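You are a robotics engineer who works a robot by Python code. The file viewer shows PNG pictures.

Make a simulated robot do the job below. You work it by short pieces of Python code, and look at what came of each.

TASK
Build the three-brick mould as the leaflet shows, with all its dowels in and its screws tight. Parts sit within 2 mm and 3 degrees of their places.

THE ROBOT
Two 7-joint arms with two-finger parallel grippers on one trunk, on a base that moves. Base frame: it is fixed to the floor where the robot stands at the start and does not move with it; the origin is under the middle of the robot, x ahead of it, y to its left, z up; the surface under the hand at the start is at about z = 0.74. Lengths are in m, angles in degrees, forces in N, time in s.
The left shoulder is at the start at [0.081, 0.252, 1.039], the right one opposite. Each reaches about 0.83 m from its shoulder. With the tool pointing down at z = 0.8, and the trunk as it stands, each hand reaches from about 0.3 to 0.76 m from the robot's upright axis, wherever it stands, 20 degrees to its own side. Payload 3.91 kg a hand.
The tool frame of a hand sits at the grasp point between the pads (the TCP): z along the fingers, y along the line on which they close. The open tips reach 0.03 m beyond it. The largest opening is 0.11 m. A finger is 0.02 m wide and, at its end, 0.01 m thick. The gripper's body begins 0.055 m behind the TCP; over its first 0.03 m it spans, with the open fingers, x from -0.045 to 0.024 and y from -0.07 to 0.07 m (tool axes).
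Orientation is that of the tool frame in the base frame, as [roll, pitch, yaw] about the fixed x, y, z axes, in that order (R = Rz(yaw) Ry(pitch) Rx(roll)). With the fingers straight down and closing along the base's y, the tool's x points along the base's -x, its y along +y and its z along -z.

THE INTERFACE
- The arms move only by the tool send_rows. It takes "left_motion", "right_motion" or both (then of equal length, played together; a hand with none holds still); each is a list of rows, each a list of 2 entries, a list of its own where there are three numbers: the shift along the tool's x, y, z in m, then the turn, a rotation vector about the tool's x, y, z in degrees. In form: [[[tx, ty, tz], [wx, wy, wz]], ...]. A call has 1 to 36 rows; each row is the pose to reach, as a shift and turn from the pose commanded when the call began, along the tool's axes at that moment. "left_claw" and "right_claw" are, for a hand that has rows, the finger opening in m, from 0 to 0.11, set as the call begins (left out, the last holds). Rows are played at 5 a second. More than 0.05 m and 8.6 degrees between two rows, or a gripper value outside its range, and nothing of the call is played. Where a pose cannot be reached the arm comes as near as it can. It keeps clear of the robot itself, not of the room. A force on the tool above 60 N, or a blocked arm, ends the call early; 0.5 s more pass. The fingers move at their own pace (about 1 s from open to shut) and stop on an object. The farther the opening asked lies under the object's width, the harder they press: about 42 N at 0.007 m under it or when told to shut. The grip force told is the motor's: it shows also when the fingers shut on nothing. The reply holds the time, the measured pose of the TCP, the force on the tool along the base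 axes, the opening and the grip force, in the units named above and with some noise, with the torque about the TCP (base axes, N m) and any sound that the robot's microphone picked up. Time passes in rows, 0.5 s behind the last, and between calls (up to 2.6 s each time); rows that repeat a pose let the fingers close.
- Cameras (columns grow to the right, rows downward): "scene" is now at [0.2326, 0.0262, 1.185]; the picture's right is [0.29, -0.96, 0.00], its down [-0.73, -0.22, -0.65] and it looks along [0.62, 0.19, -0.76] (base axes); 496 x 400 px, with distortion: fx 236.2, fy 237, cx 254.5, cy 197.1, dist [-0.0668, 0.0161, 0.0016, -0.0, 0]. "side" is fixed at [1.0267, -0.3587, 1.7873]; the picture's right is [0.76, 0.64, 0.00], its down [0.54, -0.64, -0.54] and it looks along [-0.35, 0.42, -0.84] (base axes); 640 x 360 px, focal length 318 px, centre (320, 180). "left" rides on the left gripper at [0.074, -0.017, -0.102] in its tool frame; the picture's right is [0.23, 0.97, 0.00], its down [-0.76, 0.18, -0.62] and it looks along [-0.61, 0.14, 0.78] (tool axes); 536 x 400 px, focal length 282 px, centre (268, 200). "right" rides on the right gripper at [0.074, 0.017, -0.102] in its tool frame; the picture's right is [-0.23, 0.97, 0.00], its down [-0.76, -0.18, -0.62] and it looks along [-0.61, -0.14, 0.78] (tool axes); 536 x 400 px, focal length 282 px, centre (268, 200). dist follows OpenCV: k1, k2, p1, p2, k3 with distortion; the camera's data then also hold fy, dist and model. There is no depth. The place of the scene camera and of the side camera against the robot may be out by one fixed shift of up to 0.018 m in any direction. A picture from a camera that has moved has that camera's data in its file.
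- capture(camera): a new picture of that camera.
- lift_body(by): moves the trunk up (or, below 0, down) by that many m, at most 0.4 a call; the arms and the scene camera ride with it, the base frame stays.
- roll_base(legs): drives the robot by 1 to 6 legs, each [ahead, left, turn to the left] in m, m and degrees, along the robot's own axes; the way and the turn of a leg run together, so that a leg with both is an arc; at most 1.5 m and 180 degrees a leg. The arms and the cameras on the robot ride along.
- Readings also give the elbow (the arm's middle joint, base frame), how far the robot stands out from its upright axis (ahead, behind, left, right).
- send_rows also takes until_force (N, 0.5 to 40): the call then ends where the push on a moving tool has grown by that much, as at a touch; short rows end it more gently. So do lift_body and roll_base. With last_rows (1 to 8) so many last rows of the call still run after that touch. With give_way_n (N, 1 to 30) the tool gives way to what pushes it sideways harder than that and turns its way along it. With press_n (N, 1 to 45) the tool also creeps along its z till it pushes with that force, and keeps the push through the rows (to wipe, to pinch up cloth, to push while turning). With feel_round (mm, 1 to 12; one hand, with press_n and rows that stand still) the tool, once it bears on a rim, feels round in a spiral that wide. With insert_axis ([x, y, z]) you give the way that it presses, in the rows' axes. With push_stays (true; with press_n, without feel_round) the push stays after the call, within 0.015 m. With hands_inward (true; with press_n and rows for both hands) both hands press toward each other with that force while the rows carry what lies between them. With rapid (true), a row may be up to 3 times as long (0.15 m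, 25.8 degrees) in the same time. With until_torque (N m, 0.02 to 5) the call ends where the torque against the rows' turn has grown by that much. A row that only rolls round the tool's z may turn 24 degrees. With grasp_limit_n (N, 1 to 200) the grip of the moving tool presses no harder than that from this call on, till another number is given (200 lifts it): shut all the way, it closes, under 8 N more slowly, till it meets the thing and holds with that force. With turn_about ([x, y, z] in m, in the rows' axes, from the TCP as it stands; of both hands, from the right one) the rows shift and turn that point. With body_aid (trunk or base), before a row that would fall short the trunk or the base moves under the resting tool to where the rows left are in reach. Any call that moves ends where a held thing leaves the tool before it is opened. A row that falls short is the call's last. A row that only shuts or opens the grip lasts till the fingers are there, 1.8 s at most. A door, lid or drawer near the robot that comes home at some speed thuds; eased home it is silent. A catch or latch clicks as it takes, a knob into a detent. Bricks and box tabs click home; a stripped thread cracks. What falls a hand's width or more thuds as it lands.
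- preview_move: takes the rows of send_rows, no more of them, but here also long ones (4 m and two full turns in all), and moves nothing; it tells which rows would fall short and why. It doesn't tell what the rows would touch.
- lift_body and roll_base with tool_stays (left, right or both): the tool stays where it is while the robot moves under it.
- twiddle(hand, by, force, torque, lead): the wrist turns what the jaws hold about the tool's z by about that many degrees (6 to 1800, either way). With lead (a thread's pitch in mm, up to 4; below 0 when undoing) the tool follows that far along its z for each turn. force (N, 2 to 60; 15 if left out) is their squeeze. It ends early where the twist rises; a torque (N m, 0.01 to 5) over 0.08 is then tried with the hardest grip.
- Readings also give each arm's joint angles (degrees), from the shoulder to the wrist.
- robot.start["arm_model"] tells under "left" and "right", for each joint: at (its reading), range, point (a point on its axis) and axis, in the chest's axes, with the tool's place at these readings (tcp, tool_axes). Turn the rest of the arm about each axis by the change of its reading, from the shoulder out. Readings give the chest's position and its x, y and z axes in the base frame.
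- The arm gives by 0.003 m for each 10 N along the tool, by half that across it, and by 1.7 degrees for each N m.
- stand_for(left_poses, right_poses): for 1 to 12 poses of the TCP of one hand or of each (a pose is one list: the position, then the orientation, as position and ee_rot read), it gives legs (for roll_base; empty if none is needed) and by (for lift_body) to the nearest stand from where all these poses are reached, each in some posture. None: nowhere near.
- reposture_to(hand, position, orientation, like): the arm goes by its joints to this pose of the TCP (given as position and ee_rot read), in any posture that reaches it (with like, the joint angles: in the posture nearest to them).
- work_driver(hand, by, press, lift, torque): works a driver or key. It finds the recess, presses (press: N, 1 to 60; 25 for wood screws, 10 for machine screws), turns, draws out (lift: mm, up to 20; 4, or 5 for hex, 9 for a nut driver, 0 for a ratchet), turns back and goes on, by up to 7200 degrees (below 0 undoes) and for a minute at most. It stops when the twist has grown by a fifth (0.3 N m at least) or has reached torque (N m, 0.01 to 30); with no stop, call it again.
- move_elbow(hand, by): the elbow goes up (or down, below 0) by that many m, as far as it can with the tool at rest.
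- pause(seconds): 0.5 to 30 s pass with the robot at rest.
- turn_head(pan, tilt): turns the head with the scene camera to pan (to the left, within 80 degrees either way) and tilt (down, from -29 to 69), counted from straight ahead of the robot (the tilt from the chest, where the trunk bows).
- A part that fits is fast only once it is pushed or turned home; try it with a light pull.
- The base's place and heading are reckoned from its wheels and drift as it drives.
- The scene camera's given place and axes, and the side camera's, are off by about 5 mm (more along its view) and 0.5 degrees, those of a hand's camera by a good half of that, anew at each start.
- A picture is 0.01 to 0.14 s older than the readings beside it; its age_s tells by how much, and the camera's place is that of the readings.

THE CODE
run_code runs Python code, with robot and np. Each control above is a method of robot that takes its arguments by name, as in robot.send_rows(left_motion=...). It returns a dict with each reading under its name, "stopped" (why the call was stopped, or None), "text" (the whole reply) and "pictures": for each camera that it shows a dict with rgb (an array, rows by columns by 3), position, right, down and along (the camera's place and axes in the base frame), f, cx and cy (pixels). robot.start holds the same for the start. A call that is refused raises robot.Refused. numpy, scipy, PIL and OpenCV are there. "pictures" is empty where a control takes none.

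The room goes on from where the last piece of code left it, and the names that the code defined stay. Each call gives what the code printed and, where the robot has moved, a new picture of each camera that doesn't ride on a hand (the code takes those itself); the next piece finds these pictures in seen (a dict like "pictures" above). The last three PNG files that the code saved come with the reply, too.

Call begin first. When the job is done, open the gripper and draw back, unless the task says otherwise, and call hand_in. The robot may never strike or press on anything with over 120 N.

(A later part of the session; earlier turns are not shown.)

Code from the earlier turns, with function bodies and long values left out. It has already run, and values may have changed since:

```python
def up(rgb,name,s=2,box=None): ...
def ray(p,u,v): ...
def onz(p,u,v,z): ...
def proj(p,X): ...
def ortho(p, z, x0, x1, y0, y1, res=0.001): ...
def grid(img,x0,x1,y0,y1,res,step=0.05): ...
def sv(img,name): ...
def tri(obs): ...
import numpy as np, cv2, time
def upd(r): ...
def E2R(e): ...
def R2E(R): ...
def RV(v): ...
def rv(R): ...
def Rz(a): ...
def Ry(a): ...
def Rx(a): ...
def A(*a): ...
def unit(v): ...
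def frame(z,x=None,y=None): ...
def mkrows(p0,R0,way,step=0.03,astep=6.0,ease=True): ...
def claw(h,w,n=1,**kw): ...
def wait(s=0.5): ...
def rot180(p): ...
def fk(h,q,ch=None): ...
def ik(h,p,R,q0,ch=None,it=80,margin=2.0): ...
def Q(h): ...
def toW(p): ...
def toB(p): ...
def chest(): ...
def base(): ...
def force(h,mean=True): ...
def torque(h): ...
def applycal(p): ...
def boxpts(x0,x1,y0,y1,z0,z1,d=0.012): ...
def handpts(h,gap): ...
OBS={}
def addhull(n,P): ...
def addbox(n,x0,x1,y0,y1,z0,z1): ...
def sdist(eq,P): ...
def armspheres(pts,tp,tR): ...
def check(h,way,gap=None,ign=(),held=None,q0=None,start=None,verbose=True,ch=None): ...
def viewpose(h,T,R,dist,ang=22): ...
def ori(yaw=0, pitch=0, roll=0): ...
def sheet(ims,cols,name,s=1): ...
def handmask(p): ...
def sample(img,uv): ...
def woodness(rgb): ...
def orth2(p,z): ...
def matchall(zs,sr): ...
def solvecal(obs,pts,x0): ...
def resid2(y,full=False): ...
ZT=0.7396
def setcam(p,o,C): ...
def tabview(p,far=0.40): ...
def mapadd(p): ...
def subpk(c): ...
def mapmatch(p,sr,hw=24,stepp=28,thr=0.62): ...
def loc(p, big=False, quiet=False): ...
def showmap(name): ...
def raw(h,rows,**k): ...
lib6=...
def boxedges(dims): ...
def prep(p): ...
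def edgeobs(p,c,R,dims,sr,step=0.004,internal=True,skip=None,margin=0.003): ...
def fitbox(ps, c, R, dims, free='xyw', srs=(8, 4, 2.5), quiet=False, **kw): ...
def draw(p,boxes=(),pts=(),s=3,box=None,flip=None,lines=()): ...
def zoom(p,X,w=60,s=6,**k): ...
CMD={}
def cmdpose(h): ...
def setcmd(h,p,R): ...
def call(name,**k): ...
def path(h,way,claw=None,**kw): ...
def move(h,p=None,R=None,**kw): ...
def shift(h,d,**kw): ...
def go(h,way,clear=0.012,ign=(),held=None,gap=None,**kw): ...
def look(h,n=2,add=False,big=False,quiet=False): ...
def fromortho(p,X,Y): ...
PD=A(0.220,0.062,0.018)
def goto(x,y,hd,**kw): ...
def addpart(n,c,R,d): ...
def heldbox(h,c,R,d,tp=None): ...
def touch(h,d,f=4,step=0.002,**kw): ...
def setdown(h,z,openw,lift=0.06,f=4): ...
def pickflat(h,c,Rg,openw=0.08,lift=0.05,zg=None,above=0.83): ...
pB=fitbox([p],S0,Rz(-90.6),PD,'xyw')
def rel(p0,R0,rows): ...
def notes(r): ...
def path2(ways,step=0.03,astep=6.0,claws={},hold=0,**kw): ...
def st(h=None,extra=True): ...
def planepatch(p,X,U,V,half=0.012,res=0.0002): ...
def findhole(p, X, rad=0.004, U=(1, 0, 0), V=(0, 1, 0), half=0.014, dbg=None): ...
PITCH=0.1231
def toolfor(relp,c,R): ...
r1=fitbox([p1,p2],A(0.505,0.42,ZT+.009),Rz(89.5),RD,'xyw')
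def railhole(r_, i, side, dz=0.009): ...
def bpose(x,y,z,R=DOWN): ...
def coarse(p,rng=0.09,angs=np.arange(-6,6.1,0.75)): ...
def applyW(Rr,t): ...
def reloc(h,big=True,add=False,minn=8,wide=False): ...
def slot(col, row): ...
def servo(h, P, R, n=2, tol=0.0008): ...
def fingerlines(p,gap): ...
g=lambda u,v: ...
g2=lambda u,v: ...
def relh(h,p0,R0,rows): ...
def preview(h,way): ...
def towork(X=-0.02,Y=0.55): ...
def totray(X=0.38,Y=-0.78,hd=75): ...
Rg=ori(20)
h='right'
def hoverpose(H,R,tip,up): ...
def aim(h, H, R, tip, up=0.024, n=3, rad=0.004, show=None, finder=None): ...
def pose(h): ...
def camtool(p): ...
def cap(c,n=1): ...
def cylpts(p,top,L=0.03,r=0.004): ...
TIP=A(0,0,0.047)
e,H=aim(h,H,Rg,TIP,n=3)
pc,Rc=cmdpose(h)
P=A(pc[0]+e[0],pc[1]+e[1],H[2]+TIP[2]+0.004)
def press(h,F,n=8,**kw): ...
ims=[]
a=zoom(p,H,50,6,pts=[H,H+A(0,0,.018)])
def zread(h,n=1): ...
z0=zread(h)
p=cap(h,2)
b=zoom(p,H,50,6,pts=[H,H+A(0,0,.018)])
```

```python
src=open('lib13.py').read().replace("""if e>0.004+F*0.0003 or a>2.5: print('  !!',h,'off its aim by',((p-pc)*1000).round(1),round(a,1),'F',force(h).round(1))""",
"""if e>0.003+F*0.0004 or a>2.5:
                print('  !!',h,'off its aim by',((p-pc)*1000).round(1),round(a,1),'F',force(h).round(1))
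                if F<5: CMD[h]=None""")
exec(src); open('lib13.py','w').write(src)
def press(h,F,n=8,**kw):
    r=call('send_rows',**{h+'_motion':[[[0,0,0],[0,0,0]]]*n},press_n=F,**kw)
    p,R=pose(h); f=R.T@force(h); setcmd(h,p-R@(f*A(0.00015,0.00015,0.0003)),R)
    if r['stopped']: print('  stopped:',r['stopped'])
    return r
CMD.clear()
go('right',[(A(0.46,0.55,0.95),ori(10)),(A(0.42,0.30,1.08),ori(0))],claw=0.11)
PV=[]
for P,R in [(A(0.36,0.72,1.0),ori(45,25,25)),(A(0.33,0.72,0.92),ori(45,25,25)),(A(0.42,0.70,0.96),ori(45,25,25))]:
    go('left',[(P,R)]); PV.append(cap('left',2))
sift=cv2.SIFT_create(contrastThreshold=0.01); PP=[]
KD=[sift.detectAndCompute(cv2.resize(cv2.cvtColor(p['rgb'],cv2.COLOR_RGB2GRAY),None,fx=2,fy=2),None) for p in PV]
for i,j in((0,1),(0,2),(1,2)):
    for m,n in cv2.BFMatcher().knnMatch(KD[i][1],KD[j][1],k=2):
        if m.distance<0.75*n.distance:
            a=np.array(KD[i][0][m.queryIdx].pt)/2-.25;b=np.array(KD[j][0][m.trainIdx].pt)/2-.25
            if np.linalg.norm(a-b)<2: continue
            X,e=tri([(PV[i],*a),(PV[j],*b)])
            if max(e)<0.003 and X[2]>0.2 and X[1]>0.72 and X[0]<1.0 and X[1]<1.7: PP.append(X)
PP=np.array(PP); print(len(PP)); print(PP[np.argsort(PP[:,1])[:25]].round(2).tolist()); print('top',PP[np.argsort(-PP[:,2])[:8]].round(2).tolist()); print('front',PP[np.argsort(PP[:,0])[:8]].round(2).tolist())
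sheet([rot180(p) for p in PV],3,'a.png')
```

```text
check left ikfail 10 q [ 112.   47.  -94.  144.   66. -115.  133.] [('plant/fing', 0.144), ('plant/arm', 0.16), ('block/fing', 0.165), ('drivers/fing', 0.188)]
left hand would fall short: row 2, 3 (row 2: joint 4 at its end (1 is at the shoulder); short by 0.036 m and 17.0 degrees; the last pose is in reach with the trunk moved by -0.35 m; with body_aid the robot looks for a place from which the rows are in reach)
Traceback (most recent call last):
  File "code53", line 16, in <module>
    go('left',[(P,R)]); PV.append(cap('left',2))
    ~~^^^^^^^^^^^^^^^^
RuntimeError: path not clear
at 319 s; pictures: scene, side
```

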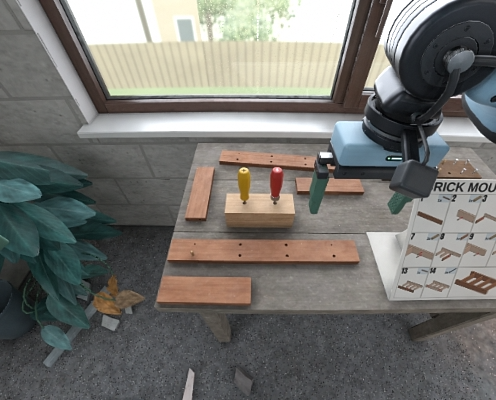

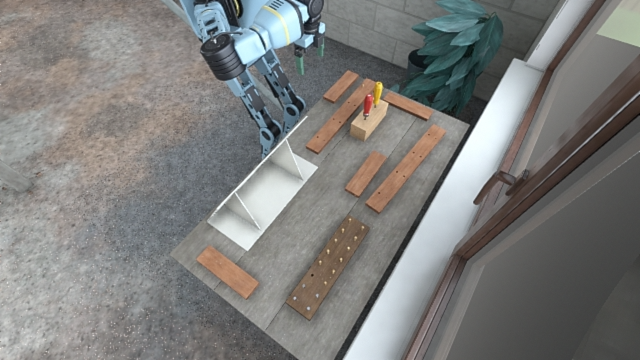

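```python
PV=[]
for P,R in [(A(0.44,0.80,1.04),ori(20,10,0)),(A(0.44,0.74,0.98),ori(20,10,0)),(A(0.52,0.74,1.0),ori(20,10,0))]:
    go('left',[(P,R)]); PV.append(cap('left',2))
sift=cv2.SIFT_create(contrastThreshold=0.01); PP=[]
KD=[sift.detectAndCompute(cv2.resize(cv2.cvtColor(p['rgb'],cv2.COLOR_RGB2GRAY),None,fx=2,fy=2),None) for p in PV]
for i,j in((0,1),(0,2),(1,2)):
    for m,n in cv2.BFMatcher().knnMatch(KD[i][1],KD[j][1],k=2):
        if m.distance<0.75*n.distance:
            a=np.array(KD[i][0][m.queryIdx].pt)/2-.25;b=np.array(KD[j][0][m.trainIdx].pt)/2-.25
            if np.linalg.norm(a-b)<2: continue
            X,e=tri([(PV[i],*a),(PV[j],*b)])
            if max(e)<0.003 and X[2]>0.2 and X[1]>0.72 and X[0]<1.0 and X[1]<1.7: PP.append(X)
PP=np.array(PP); print(len(PP)); print(PP[np.argsort(PP[:,1])[:25]].round(2).tolist()); print('top',PP[np.argsort(-PP[:,2])[:8]].round(2).tolist()); print('front',PP[np.argsort(PP[:,0])[:8]].round(2).tolist())
sheet([rot180(p) for p in PV],3,'a.png')
RH=frame((0,-1,0),x=(0,0,-1))
check('left',[(A(0.42,0.76,0.92),ori(-90)),(A(0.401,0.75,0.85),ori(-90,0,-45)),(A(0.401,0.73,0.755),RH),(A(0.401,0.634,0.752),RH)],gap=0.08,ign=('pB',))
print(preview('left',[(A(0.42,0.76,0.92),ori(-90)),(A(0.401,0.75,0.85),ori(-90,0,-45)),(A(0.401,0.73,0.755),RH),(A(0.401,0.634,0.752),RH)]))
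```

```text
245
[[-0.0, 0.73, 1.52], [0.49, 0.73, 0.83], [0.34, 0.74, 1.17], [0.49, 0.77, 0.9], [0.69, 0.81, 0.78], [0.99, 0.84, 0.52], [-2.59, 0.92, 3.95], [-2.59, 0.92, 3.95], [-1.46, 0.92, 2.48], [0.63, 1.13, 0.56], [0.62, 1.14, 0.21], [0.64, 1.15, 0.54], [0.8, 1.15, 0.51], [0.8, 1.15, 0.54], [0.94, 1.16, 0.66], [0.81, 1.16, 0.32], [0.79, 1.16, 0.56], [0.91, 1.16, 0.64], [0.91, 1.16, 0.64], [0.85, 1.17, 0.64], [0.83, 1.18, 0.53], [0.6, 1.18, 0.36], [0.78, 1.18, 0.54], [0.55, 1.19, 0.61], [0.57, 1.19, 0.39]]
top [[-2.59, 0.92, 3.95], [-2.59, 0.92, 3.95], [-1.46, 0.92, 2.48], [-0.0, 0.73, 1.52], [0.34, 0.74, 1.17], [0.49, 0.77, 0.9], [0.49, 0.73, 0.83], [0.69, 0.81, 0.78]]
front [[-2.59, 0.92, 3.95], [-2.59, 0.92, 3.95], [-1.46, 0.92, 2.48], [-0.0, 0.73, 1.52], [0.34, 0.74, 1.17], [0.46, 1.43, 0.27], [0.46, 1.46, 0.24], [0.46, 1.45, 0.25]]
  check left ikfail 0 q [  47.   45.  -67.   74.  162.  -64. -131.] [('plant/arm', -0.018), ('table/fing', 0.002), ('table/body', 0.006), ('r1/fing', 0.016)]
every row is in reach
at 323 s; pictures: scene, side, a.png
```

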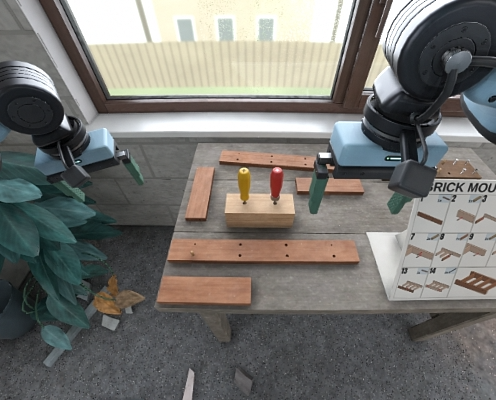

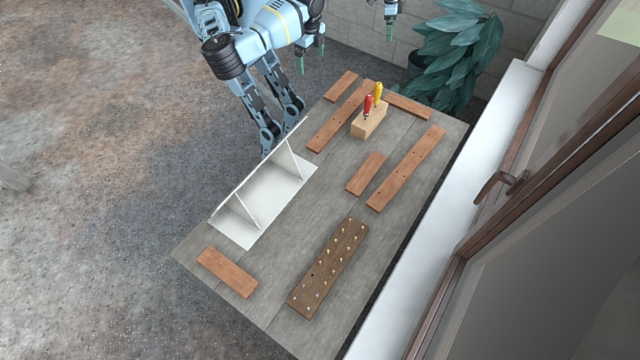

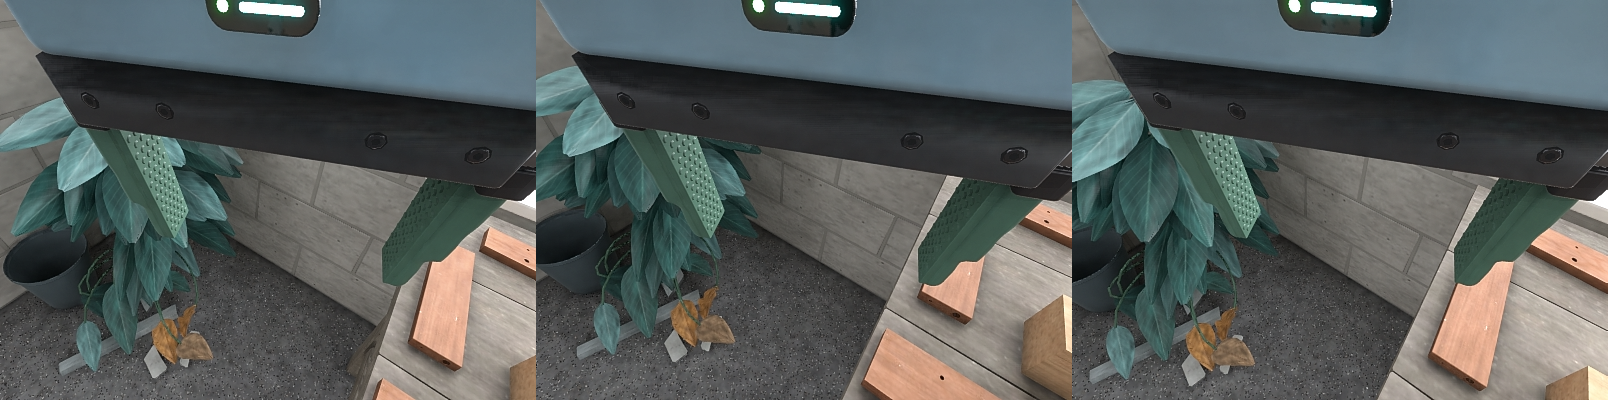

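```python
addbox('plant',0.42,1.05,1.08,1.6,0,0.85)
go('left',[(A(0.42,0.66,0.93),ori(-90))],claw=0.11); p=look('left',add=True)
pB=fitbox([p],*pB,'xyw'); addpart('pB',*pB)
XB=pB[0][0]; RH=Rz(rv(pB[1])[2]+90)@frame((0,-1,0),x=(0,0,-1))
go('left',[(A(0.41,0.76,0.90),ori(-90)),(A(XB,0.75,0.84),ori(-90,0,-45)),(A(XB,0.73,0.756),RH)],claw=0.08); st('left')
go('right',[(A(0.42,0.40,1.0),ori(30)),(A(0.42,0.46,0.92),ori(55,0,15))]); pr=look('right')
pl=cap('left',2)
tp,tR=pose('left')
sv(draw(pr,[pB],s=2,lines=[(tp+tR@A(0,y,z0),tp+tR@A(0,y,z0+.03)) for y in(-.04,.04) for z0 in(0,)]),'a.png'); sv(draw(pl,[pB],s=2),'b.png')
```

```text
loc: too few matches 4
  box c [0.4004 0.565  0.7486] rv [ -0.   -0.  -90.3] dims [0.22  0.062 0.018] n 138 med 0.12 sd [0.07 0.09 0.06]
left p [0.4008 0.731  0.7555] z [-0.005 -1.     0.001] y [ 1.    -0.005  0.005] F [1.3 0.6 0. ] T [-0.04  0.05  0.01] gap 0.0796 gf 0.0
    q [45.5, 50.1, -61.1, 65.8, 161.1, -79.0, -130.8] elbow [0.176 0.953 0.962]
  loc right n 27 inl 23 med 0.11 d [-1.24 -1.74 -0.11 -0.06 -0.02  0.14]
at 335 s; pictures: scene, side, a.png, b.png
```

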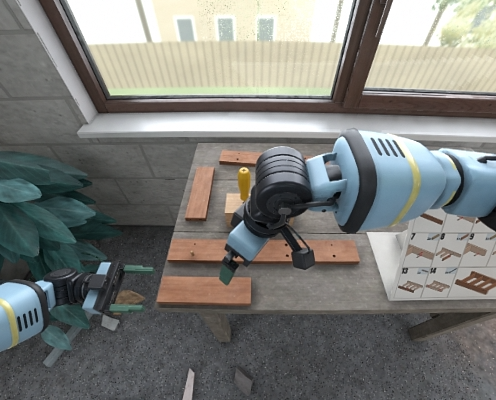

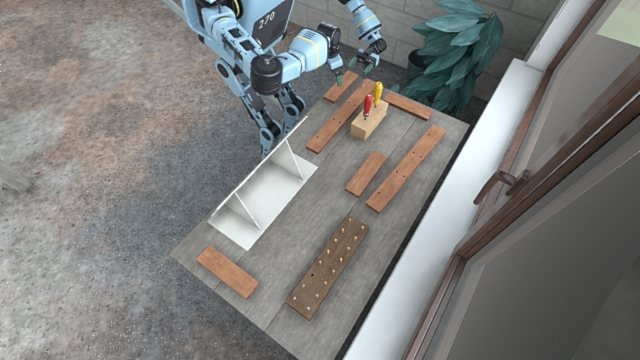

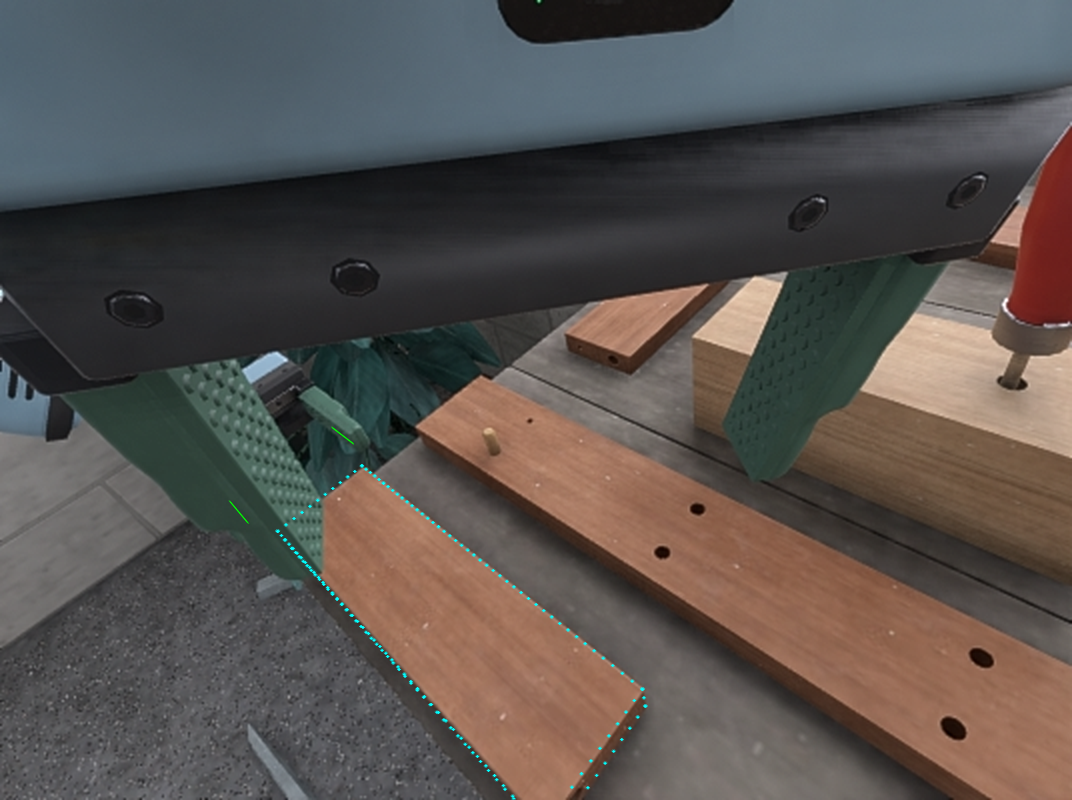

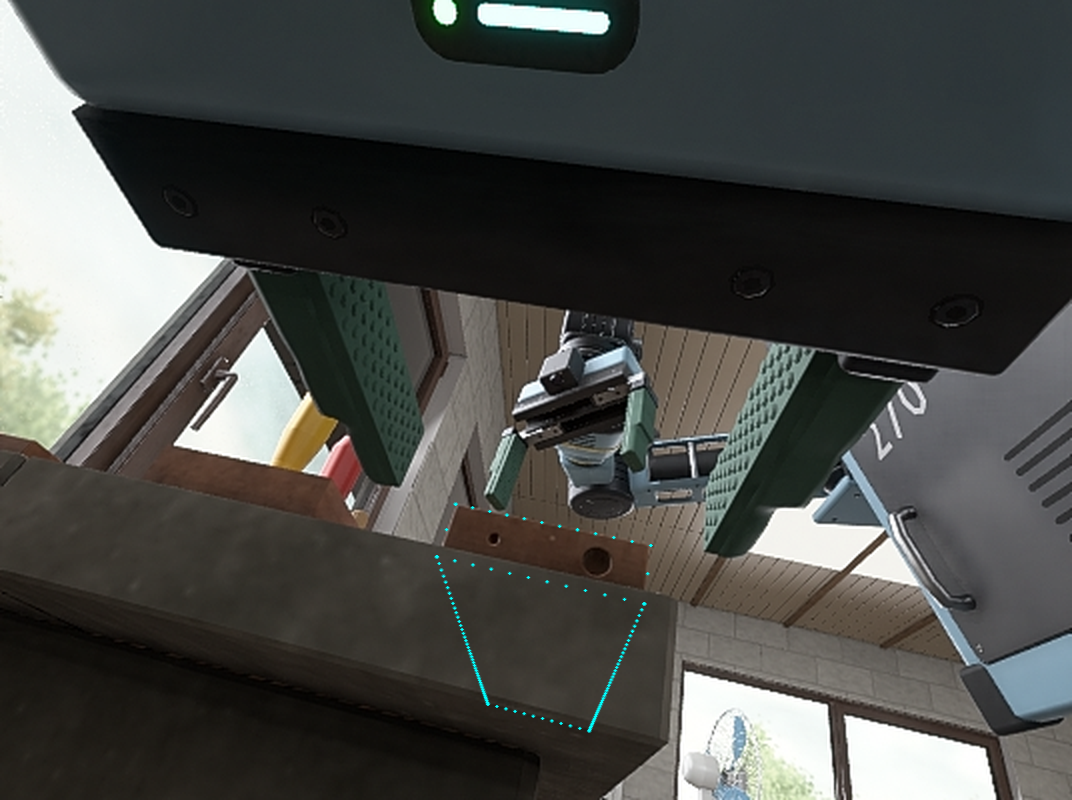

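```python
h='left'
move(h,A(XB,0.70,ZT+0.014),RH,step=0.01)
r=move(h,A(XB,0.636,ZT+0.014),RH,step=0.005,until_force=4); st(h)
if not r['stopped']:
    claw(h,0.0,2); st(h,False)
    tp=pose(h); relB=(tp[1].T@(pB[0]-tp[0]),tp[1].T@pB[1]); HB=heldbox(h,*pB,tp=tp)
    shift(h,[0,0,0.04],step=0.008,hold=3); st(h)
    pr=look('right'); tp=pose(h)
    b=fitbox([pr],tp[0]+tp[1]@relB[0],tp[1]@relB[1],PD,'xyzuw')
    sv(draw(pr,[b],s=2),'a.png'); print(relB)
```

```text
left p [0.401  0.6353 0.753 ] z [-0.007 -1.    -0.001] y [ 1.    -0.007  0.003] F [-0.2  0.3  0.5] T [-0.01  0.    0.  ] gap 0.0796 gf 0.1
    q [34.7, 38.9, -41.8, 75.2, 141.5, -70.6, -118.4] elbow [0.15  0.911 0.909]
left p [0.401  0.6358 0.753 ] z [-0.007 -1.    -0.001] y [ 1.    -0.007  0.003] F [0.2 0.1 0.2] T [-0.04  0.    0.04] gap 0.0621 gf 42.2
left p [0.4011 0.6372 0.794 ] z [-0.005 -1.    -0.   ] y [ 1.    -0.005  0.   ] F [ 0.2 -0.1 -1.4] T [0.09 0.01 0.  ] gap 0.0621 gf 42.0
    q [33.2, 42.9, -39.6, 84.6, 141.7, -67.0, -113.0] elbow [0.144 0.929 0.922]
  loc right n 21 inl 17 med 0.07 d [-1.09 -1.87 -0.17 -0.05 -0.    0.13]
  box c [0.4015 0.5651 0.7865] rv [  0.32   0.63 -90.09] dims [0.22  0.062 0.018] n 69 med 0.06 sd [0.36 0.49 1.   0.31 0.13]
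(array([ 0.0044, -0.0001,  0.0709]), array([[-0.0006,  0.0034, -1.    ],
       [ 0.0014,  1.    ,  0.0034],
       [ 1.    , -0.0014, -0.0006]]))
at 342 s; pictures: scene, side, a.png
```

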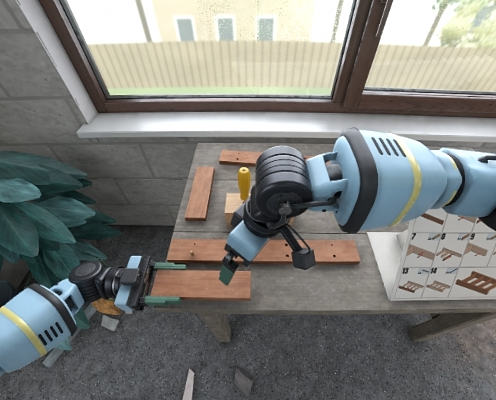

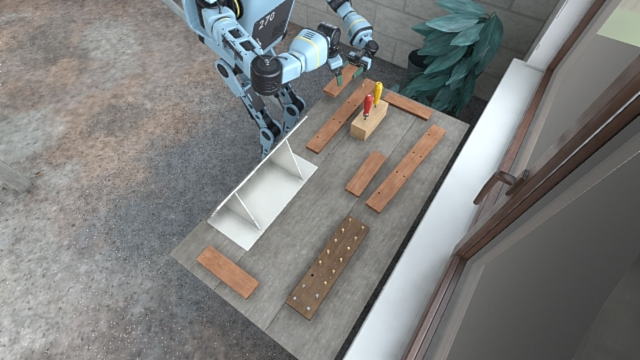

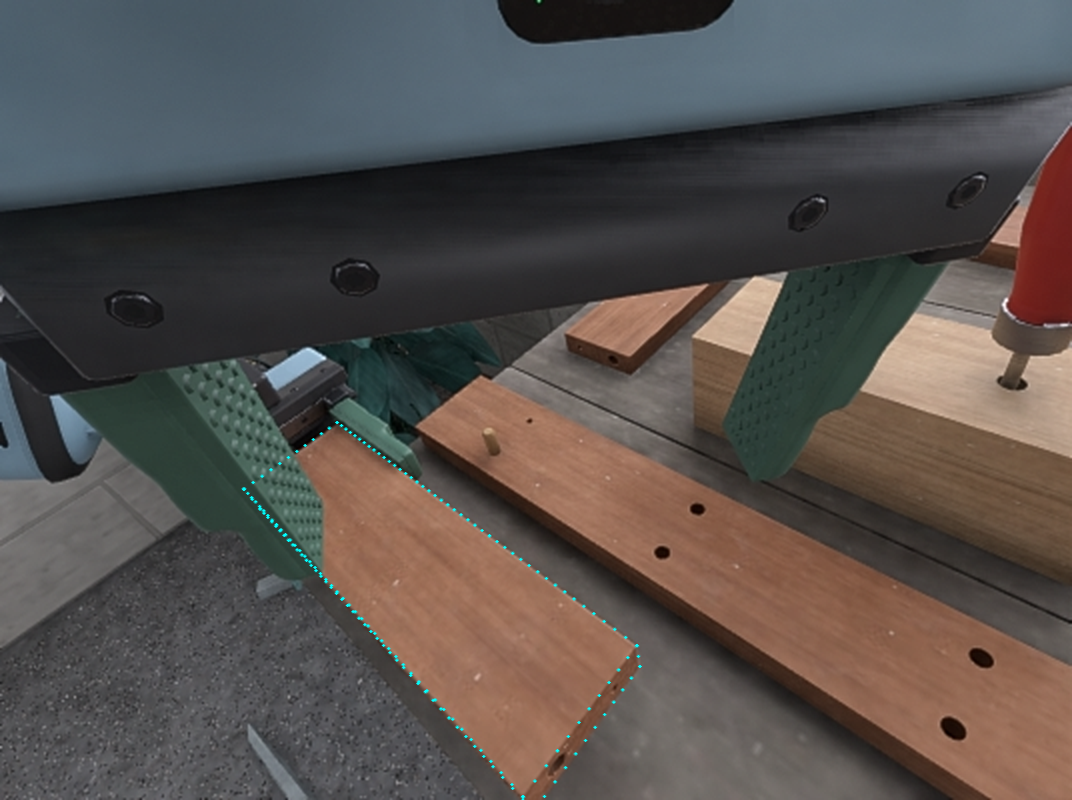

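```python
OBS.pop('pB',None)
go('right',[(A(0.40,0.36,0.95),ori(45,0,15))])
RUP=Rx(90)@Rz(-90)      # piece axes: length down, width along +X, thickness along -Y
print(RUP)
def pieceat(r_,i,up):
    yw=rv(r_[1])[2]-90
    return r_[0]+r_[1]@A((1.5-i)*PITCH,0,0.009+0.11+up),Rz(yw)@RUP
w=[toolfor(relB,A(0.41,0.60,0.86),Rx(15)@Rz(-90)),toolfor(relB,A(0.44,0.62,0.92),Rx(60)@Rz(-90)),toolfor(relB,A(0.47,0.61,0.93),RUP),toolfor(relB,*pieceat(r1,0,0.04))]
check('left',w,held=HB); go('left',w,held=HB,step=0.015,astep=4); st('left')
go('right',[(A(0.42,0.50,0.83),frame((0.45,0.75,-0.45),x=(0,0,1))@RV([0,0,180]))]) if False else None
pl=cap('left',3); tp=pl['tcp']; b=(tp[0]+tp[1]@relB[0],tp[1]@relB[1],PD)
pr=cap('right',3)
sv(draw(pl,[b,r1],s=3,box=(100,0,460,260)),'a.png'); sv(draw(pr,[b,r1],s=2),'b.png')
```

```text
[[ 0.  1.  0.]
 [-0.  0. -1.]
 [-1.  0.  0.]]
  check left ikfail 0 q [  98.   32.  -70.  103.   79. -104.  -23.] [('r1/body', 0.026), ('table/arm', 0.037), ('r1/fing', 0.038), ('r1/held', 0.039)]
left p [0.5052 0.6003 0.9768] z [ 0.003 -0.002 -1.   ] y [ 1.    -0.003  0.003] F [ 0.4 -0.4 -1.3] T [0.01 0.02 0.03] gap 0.0621 gf 42.3
    q [102.3, 33.0, -77.3, 103.0, 82.7, -98.5, -22.0] elbow [0.364 0.874 1.125]
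at 349 s; pictures: scene, side, a.png, b.png
```

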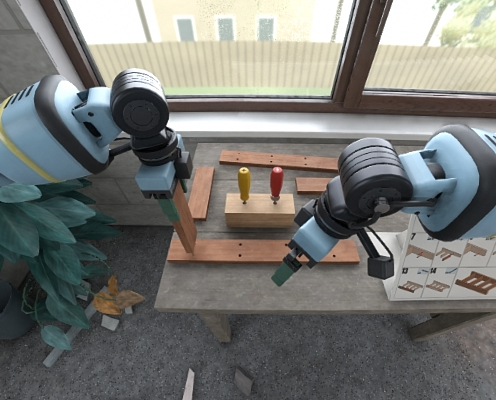

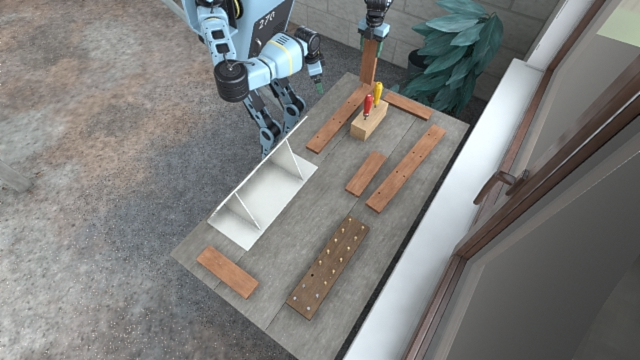

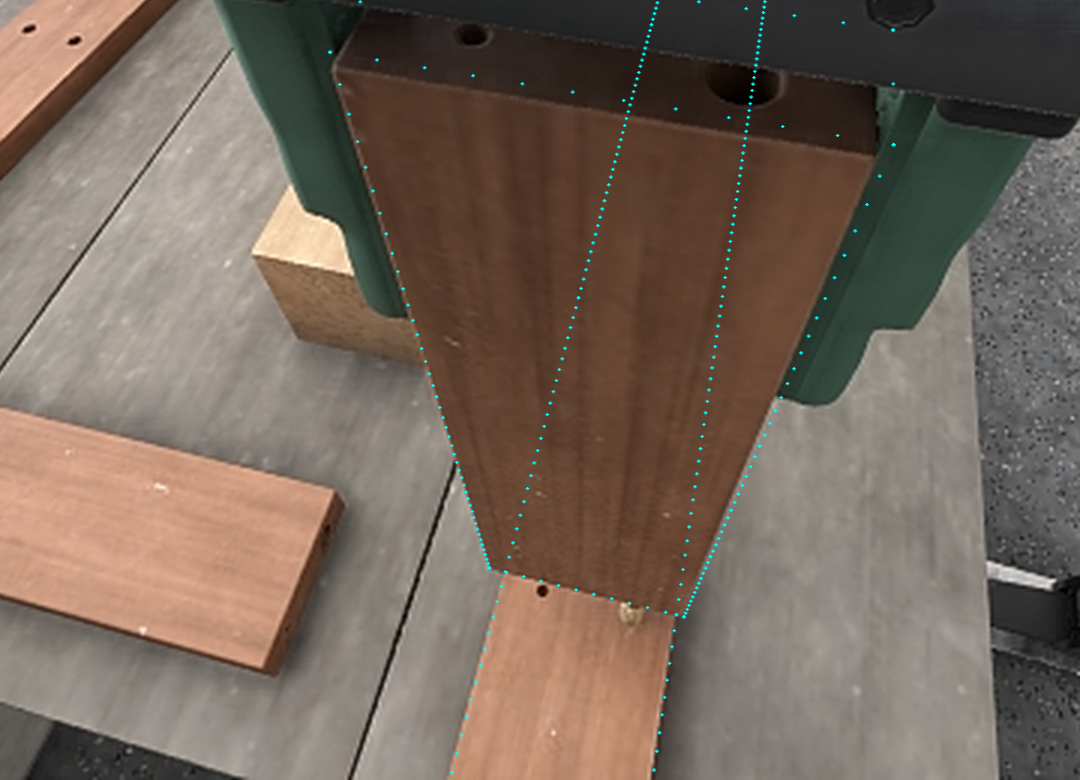

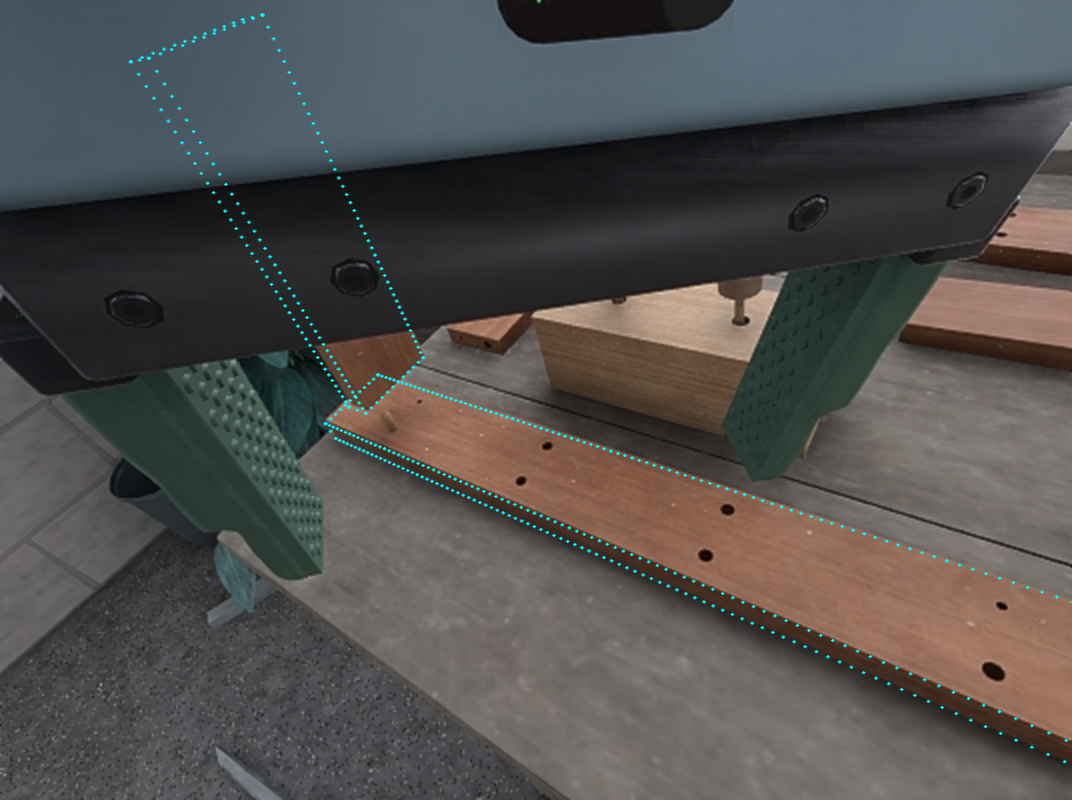

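```python
src=lib6[lib6.index('def edgeobs'):lib6.index('def fitbox')].replace("margin=0.003):","margin=0.003,loose=None,usemask=True):").replace("if sil: sc=gi*((wi>0.09)&(wo<wi*0.62))","if sil and loose is not None and loose(p0,p1): sc=gi*(wi>0.09)\n            elif sil: sc=gi*((wi>0.09)&(wo<wi*0.62))").replace("okm=sample(p['mask'],G).min(1)>0.99","okm=sample(p['mask'] if usemask else np.ones_like(p['mask']),G).min(1)>0.99")
exec(src); open('lib15.py','w').write(src)
alltrue=lambda a,b:True
def fitheld(p,relp,free='xyzuvw',srs=(8,4,2)):
    tp=p['tcp']; b=fitbox([p],tp[0]+tp[1]@relp[0],tp[1]@relp[1],PD,free,srs=srs,loose=alltrue,usemask=False,step=0.002)
    return b,(tp[1].T@(b[0]-tp[0]),tp[1].T@b[1])
b,relB2=fitheld(pl,relB); print(relB2[0],rv(relB2[1]@relB[1].T), 'bottom in tool',relB2[0]+relB2[1]@A(.11,0,0))
sv(draw(pl,[b],s=3,box=(100,0,460,260)),'a.png')
T=A(0.497,0.606,0.78)
for yaw in(30,45,60):
    v=viewpose('right',T,Rz(yaw)@ori(0,42,0),0.25); print(yaw,v[0],preview('right',[v])); check('right',[v])
```

```text
box c [0.5048 0.6043 0.9046] rv [ 68.97  68.77 -69.58] dims [0.22  0.062 0.018] n 271 med 0.23 sd [0.04 0.1  0.13 0.06 0.03 0.17]
[0.0036 0.0006 0.0731] [ 0.0765 -0.3224  0.1398] bottom in tool [0.0029 0.0006 0.1831]
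30 [0.4041 0.5671 0.8625] every row is in reach
  check right ikfail 0 q [  90.    6. -102.  114. -159.   82.  -94.] [('leaflet/arm', 0.053), ('r1/fing', 0.076), ('table/fing', 0.094), ('table/cam', 0.121)]
45 [0.4174 0.5444 0.8625] every row is in reach
  check right ikfail 0 q [  88.   16.  -99.  117. -156.   67. -113.] [('leaflet/arm', 0.059), ('r1/fing', 0.076), ('table/fing', 0.094), ('block/fing', 0.103)]
60 [0.436  0.5259 0.8625] every row is in reach
  check right ikfail 0 q [  89.   23.  -96.  115. -145.   52. -136.] [('leaflet/arm', 0.06), ('r1/fing', 0.076), ('block/fing', 0.08), ('table/fing', 0.094)]
at 349 s; pictures: scene, side, a.png
```

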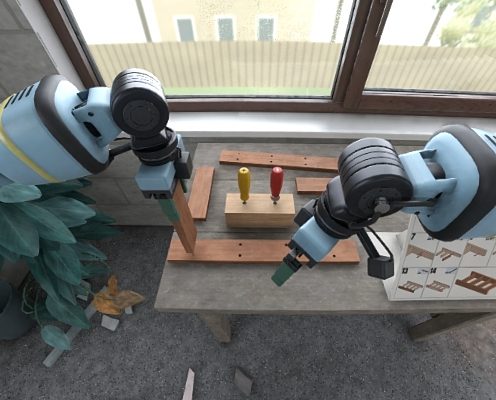

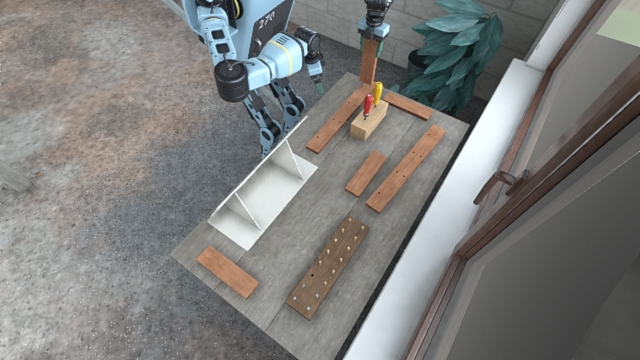

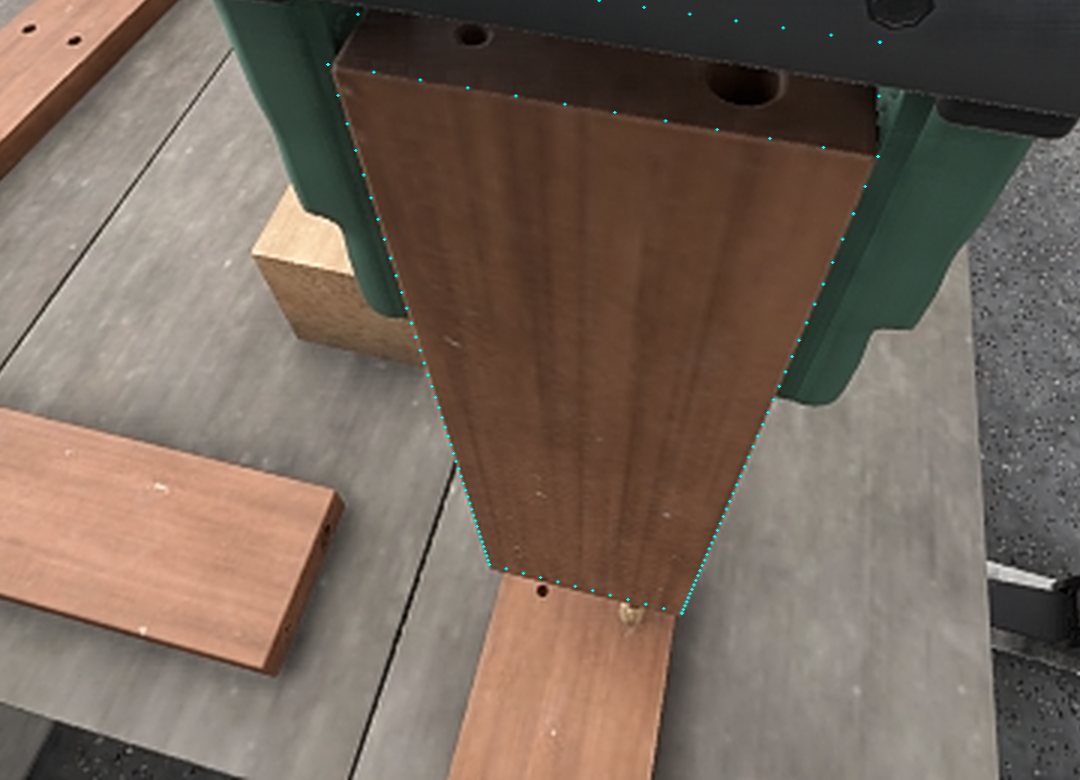

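```python
relB=relB2
addpart('piece',*b)
v=viewpose('right',T,Rz(45)@ori(0,42,0),0.265); go('right',[v]); st('right')
def fitrail(p,r_,holes,edges=True,quiet=False):
    # rail pose from its holes (and edges) in one picture
    if edges: r_=fitbox([p],*r_,'xyw',srs=(5,2.5),quiet=True,internal=True)
    M=[];O=[]
    for i,s_ in holes:
        f=findhole(p,railhole(r_,i,s_),0.002 if i in(0,3) and s_<0 else 0.004,half=0.011)
        if f and f[2]>0.3: M.append(A((1.5-i)*PITCH,0.016*s_,0.009)); O.append(f[0])
    if M:
        M=np.array(M);O=np.array(O); R=r_[1]
        if np.ptp(M[:,0])>0.1:
            a=(M-M.mean(0))@R.T; b_=O-O.mean(0); R=Rz(np.degrees(np.arctan2((a[:,0]*b_[:,1]-a[:,1]*b_[:,0]).sum(),(a[:,:2]*b_[:,:2]).sum())))@R
        c=O.mean(0)-R@M.mean(0); c[2]=r_[0][2]; r_=(c,R,r_[2])
    if not quiet: print('  rail',p['cam'],r_[0],'yaw %.2f'%rv(r_[1])[2],'holes',len(M))
    return r_
def seaterr(r_,i,b):
    c,R=pieceat(r_,i,0); e=(c+R@A(.11,0,0))-(b[0]+b[1]@A(.11,0,0)); return e,rv(R@b[1].T)
pl=cap('left',3); pr=cap('right',3)
rl=fitrail(pl,r1,[(0,-1)]); tp=pl['tcp']; bl=(tp[0]+tp[1]@relB[0],tp[1]@relB[1],PD); e,a=seaterr(rl,0,bl); print('left',(e*1000).round(1),a.round(2))
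rr=fitrail(pr,r1,[(0,-1),(1,1),(1,-1),(2,1),(2,-1)]); br=fitbox([pr],*bl,'xyz',loose=alltrue,step=0.002,srs=(5,2.5)); e,a=seaterr(rr,0,br); print('right',(e*1000).round(1),a.round(2))
sheet([zoom(pl,railhole(rl,0,1),60,6,boxes=[rl,bl],pts=[railhole(rl,0,1,0.009+0.019)]),zoom(pr,railhole(rr,0,1,0.02),60,6,boxes=[rr,br],pts=[railhole(rr,0,1,0.009+0.019),br[0]+br[1]@A(.11,-.016,0)])],2,'a.png')
```

```text
right p [0.4047 0.5381 0.8682] z [ 0.477  0.469 -0.743] y [-0.703  0.711 -0.003] F [0.  0.2 0.4] T [-0.03 -0.02  0.01] gap 0.1099 gf 0.0
    q [88.1, 16.5, -98.9, 119.6, -157.1, 70.0, -111.6] elbow [0.372 0.147 1.031]
  rail left [0.5043 0.4236 0.7486] yaw 89.44 holes 1
left [  0.7   3.9 -37.3] [ 0.41  0.23 -0.38]
  rail right [0.5036 0.4239 0.7486] yaw 89.58 holes 3
  box c [0.5103 0.6112 0.9027] rv [ 69.23  68.72 -69.43] dims [0.22  0.062 0.018] n 164 med 0.20 sd [0.58 0.44 0.36]
right [ -5.8  -1.9 -35.1] [ 0.41  0.23 -0.24]
at 351 s; pictures: scene, side, a.png
```

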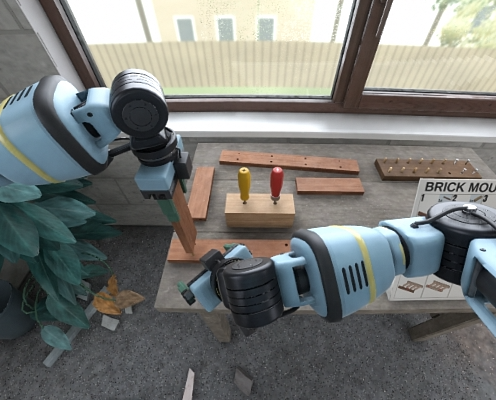

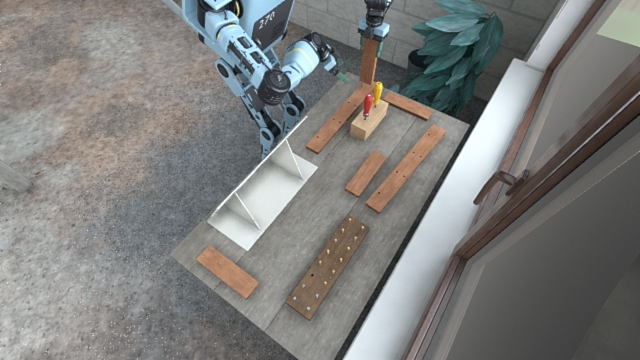

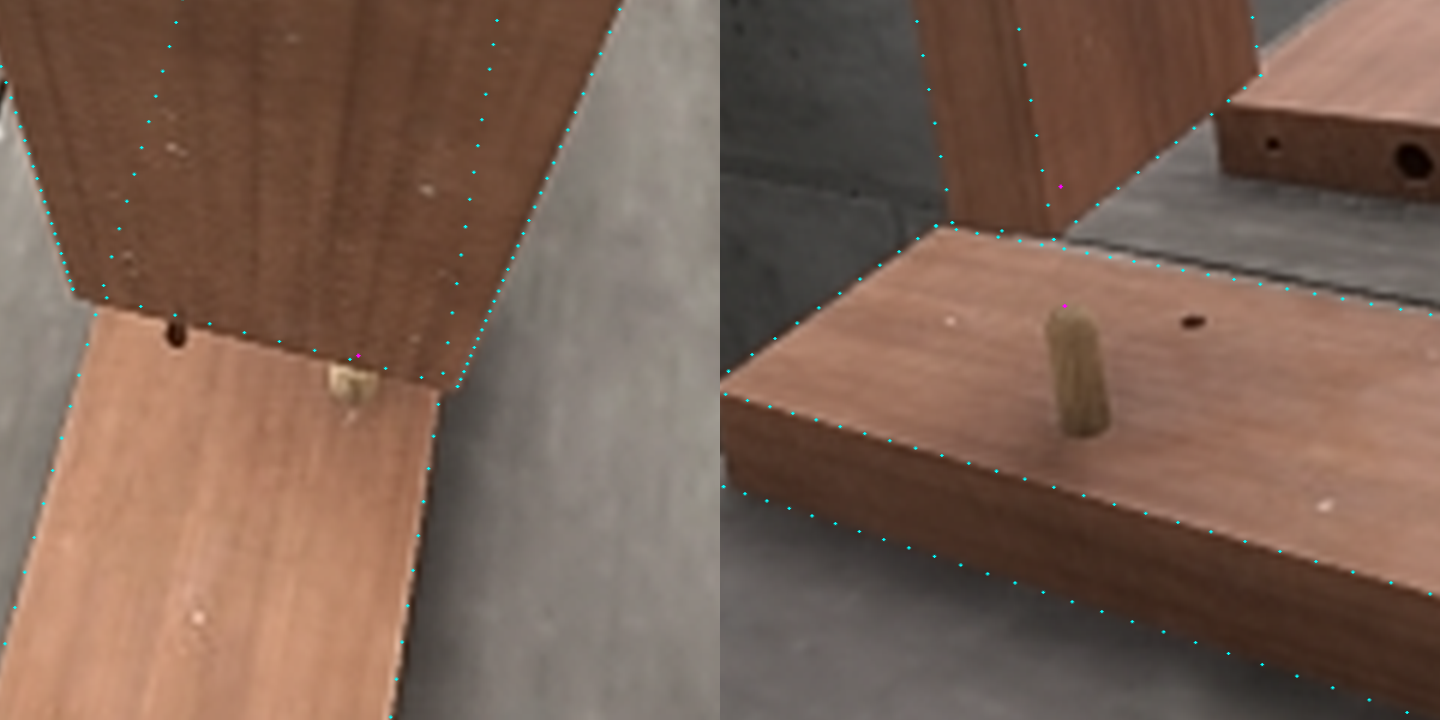

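```python
h='left'
def nudge(h,dp,dr=(0,0,0),about=None,**kw):
    pc,Rc=cmdpose(h); Rr=RV(dr); c=pc if about is None else np.array(about)
    return move(h,c+Rr@(pc-c)+np.array(dp),Rr@Rc,**kw)
bot=bl[0]+bl[1]@A(.11,0,0)
nudge(h,A(0.0007,0.0033,-0.012),(0.41,0.23,-0.3),about=bot,step=0.004,hold=1)
r1=rr
def rigid(p,ra,rb):
    # move camera of p so that rail seen as ra lands on rb
    Rr=rb[1]@ra[1].T; t=rb[0]-Rr@ra[0]; setcam(p,Rr@p['position']+t,Rr@p['C']); p['tcp']=camtool(p)
def seatview(i,holes,show='a.png',w=45):
    pl=cap('left',3); pr=cap('right',3); tp=pl['tcp']
    bl=(tp[0]+tp[1]@relB[0],tp[1]@relB[1],PD)
    rr=fitrail(pr,r1,holes); br=fitbox([pr],*bl,'xyz',loose=alltrue,step=0.002,srs=(5,2.5),quiet=True)
    rl=fitbox([pl],*rr,'x',srs=(5,2.5),quiet=True)
    # slide the right view's fit along its ray until X agrees with the left view
    eL,a=seaterr(rl,i,bl); eR,_=seaterr(rr,i,br); d=unit(br[0]+br[1]@A(.11,0,0)-pr['position']); k=(eR[0]-eL[0])/d[0]; e=eR-d*k
    print('left',(eL*1000).round(1),'right',(eR*1000).round(1),'joint',(e*1000).round(1),'ang',a.round(2))
    sheet([zoom(pl,railhole(rl,i,0),w,7,boxes=[rl,bl]),zoom(pr,railhole(rr,i,0,0.02),w,7,boxes=[rr,br],pts=[railhole(rr,i,1,0.009+0.019),br[0]+br[1]@A(.11,-.016,0)])],2,show)
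    return e,a,bl[0]+bl[1]@A(.11,0,0)
HO=[(0,-1),(1,1),(1,-1),(2,1),(2,-1)]
e,a,bot=seatview(0,HO[1:])
```

```text
rail right [0.5039 0.4232 0.7486] yaw 89.39 holes 2
left [  0.8   1.6 -25.5] right [ -5.5  -3.9 -22.9] joint [  0.8   0.7 -26.5] ang [-0.   -0.39  0.06]
at 352 s; pictures: scene, side, a.png
```

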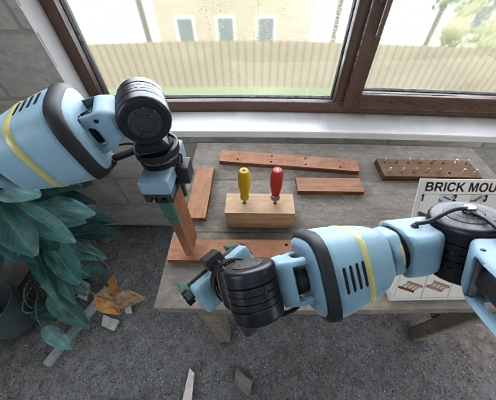

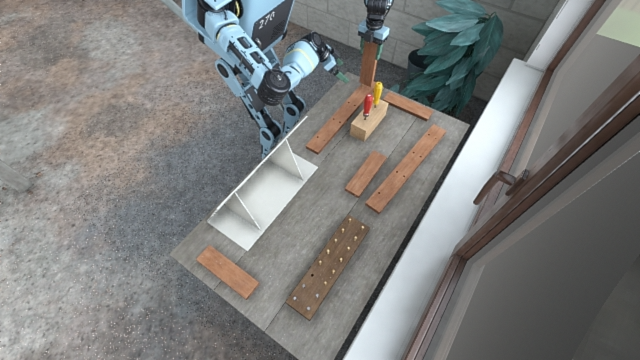

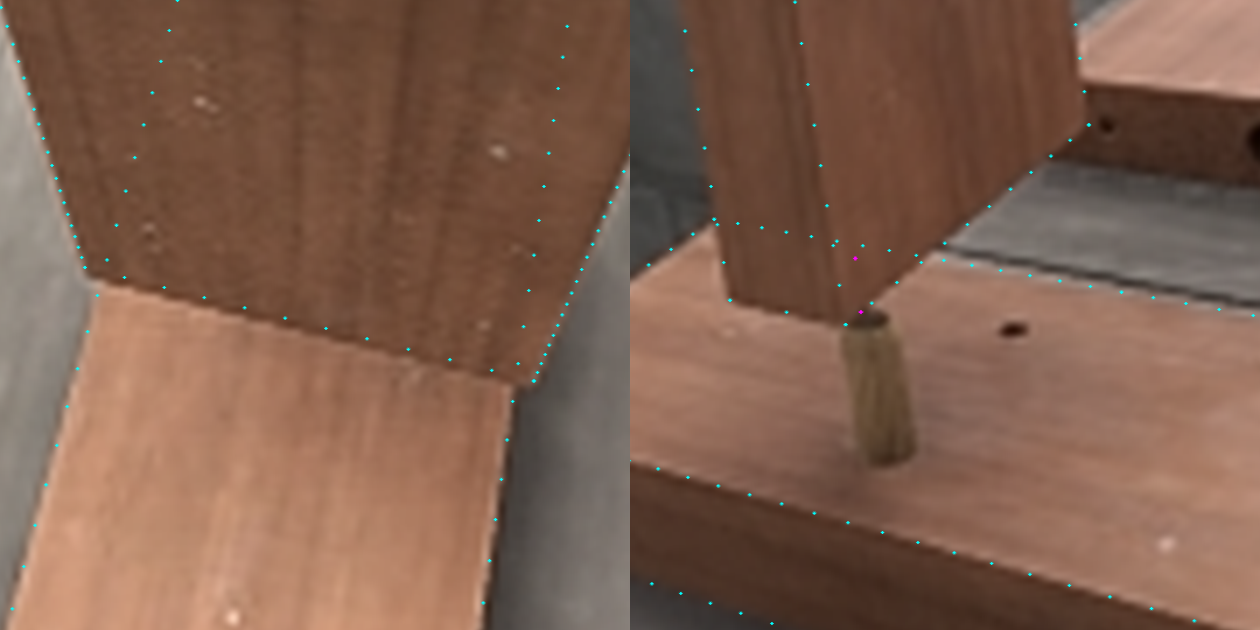

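```python
r=nudge(h,A(0.0004,0.0006,-0.016),step=0.001,until_force=4); st(h,False)
e,a,bot=seatview(0,HO[1:])
```

```text
stopped: stopped in row 16 (left hand): the force on the tool changed by as much as was asked
left p [0.5061 0.6022 0.9541] z [-0.002  0.002 -1.   ] y [ 1.    -0.01  -0.002] F [0.5 0.4 0. ] T [-0.01 -0.03  0.04] gap 0.0621 gf 41.9
  rail right [0.5037 0.4234 0.7486] yaw 89.43 holes 2
left [ -0.1   1.2 -13.5] right [ -6.3  -3.1 -10.9] joint [ -0.1   1.3 -14.7] ang [ 0.33 -0.19  0.11]
at 356 s; pictures: scene, side, a.png
```

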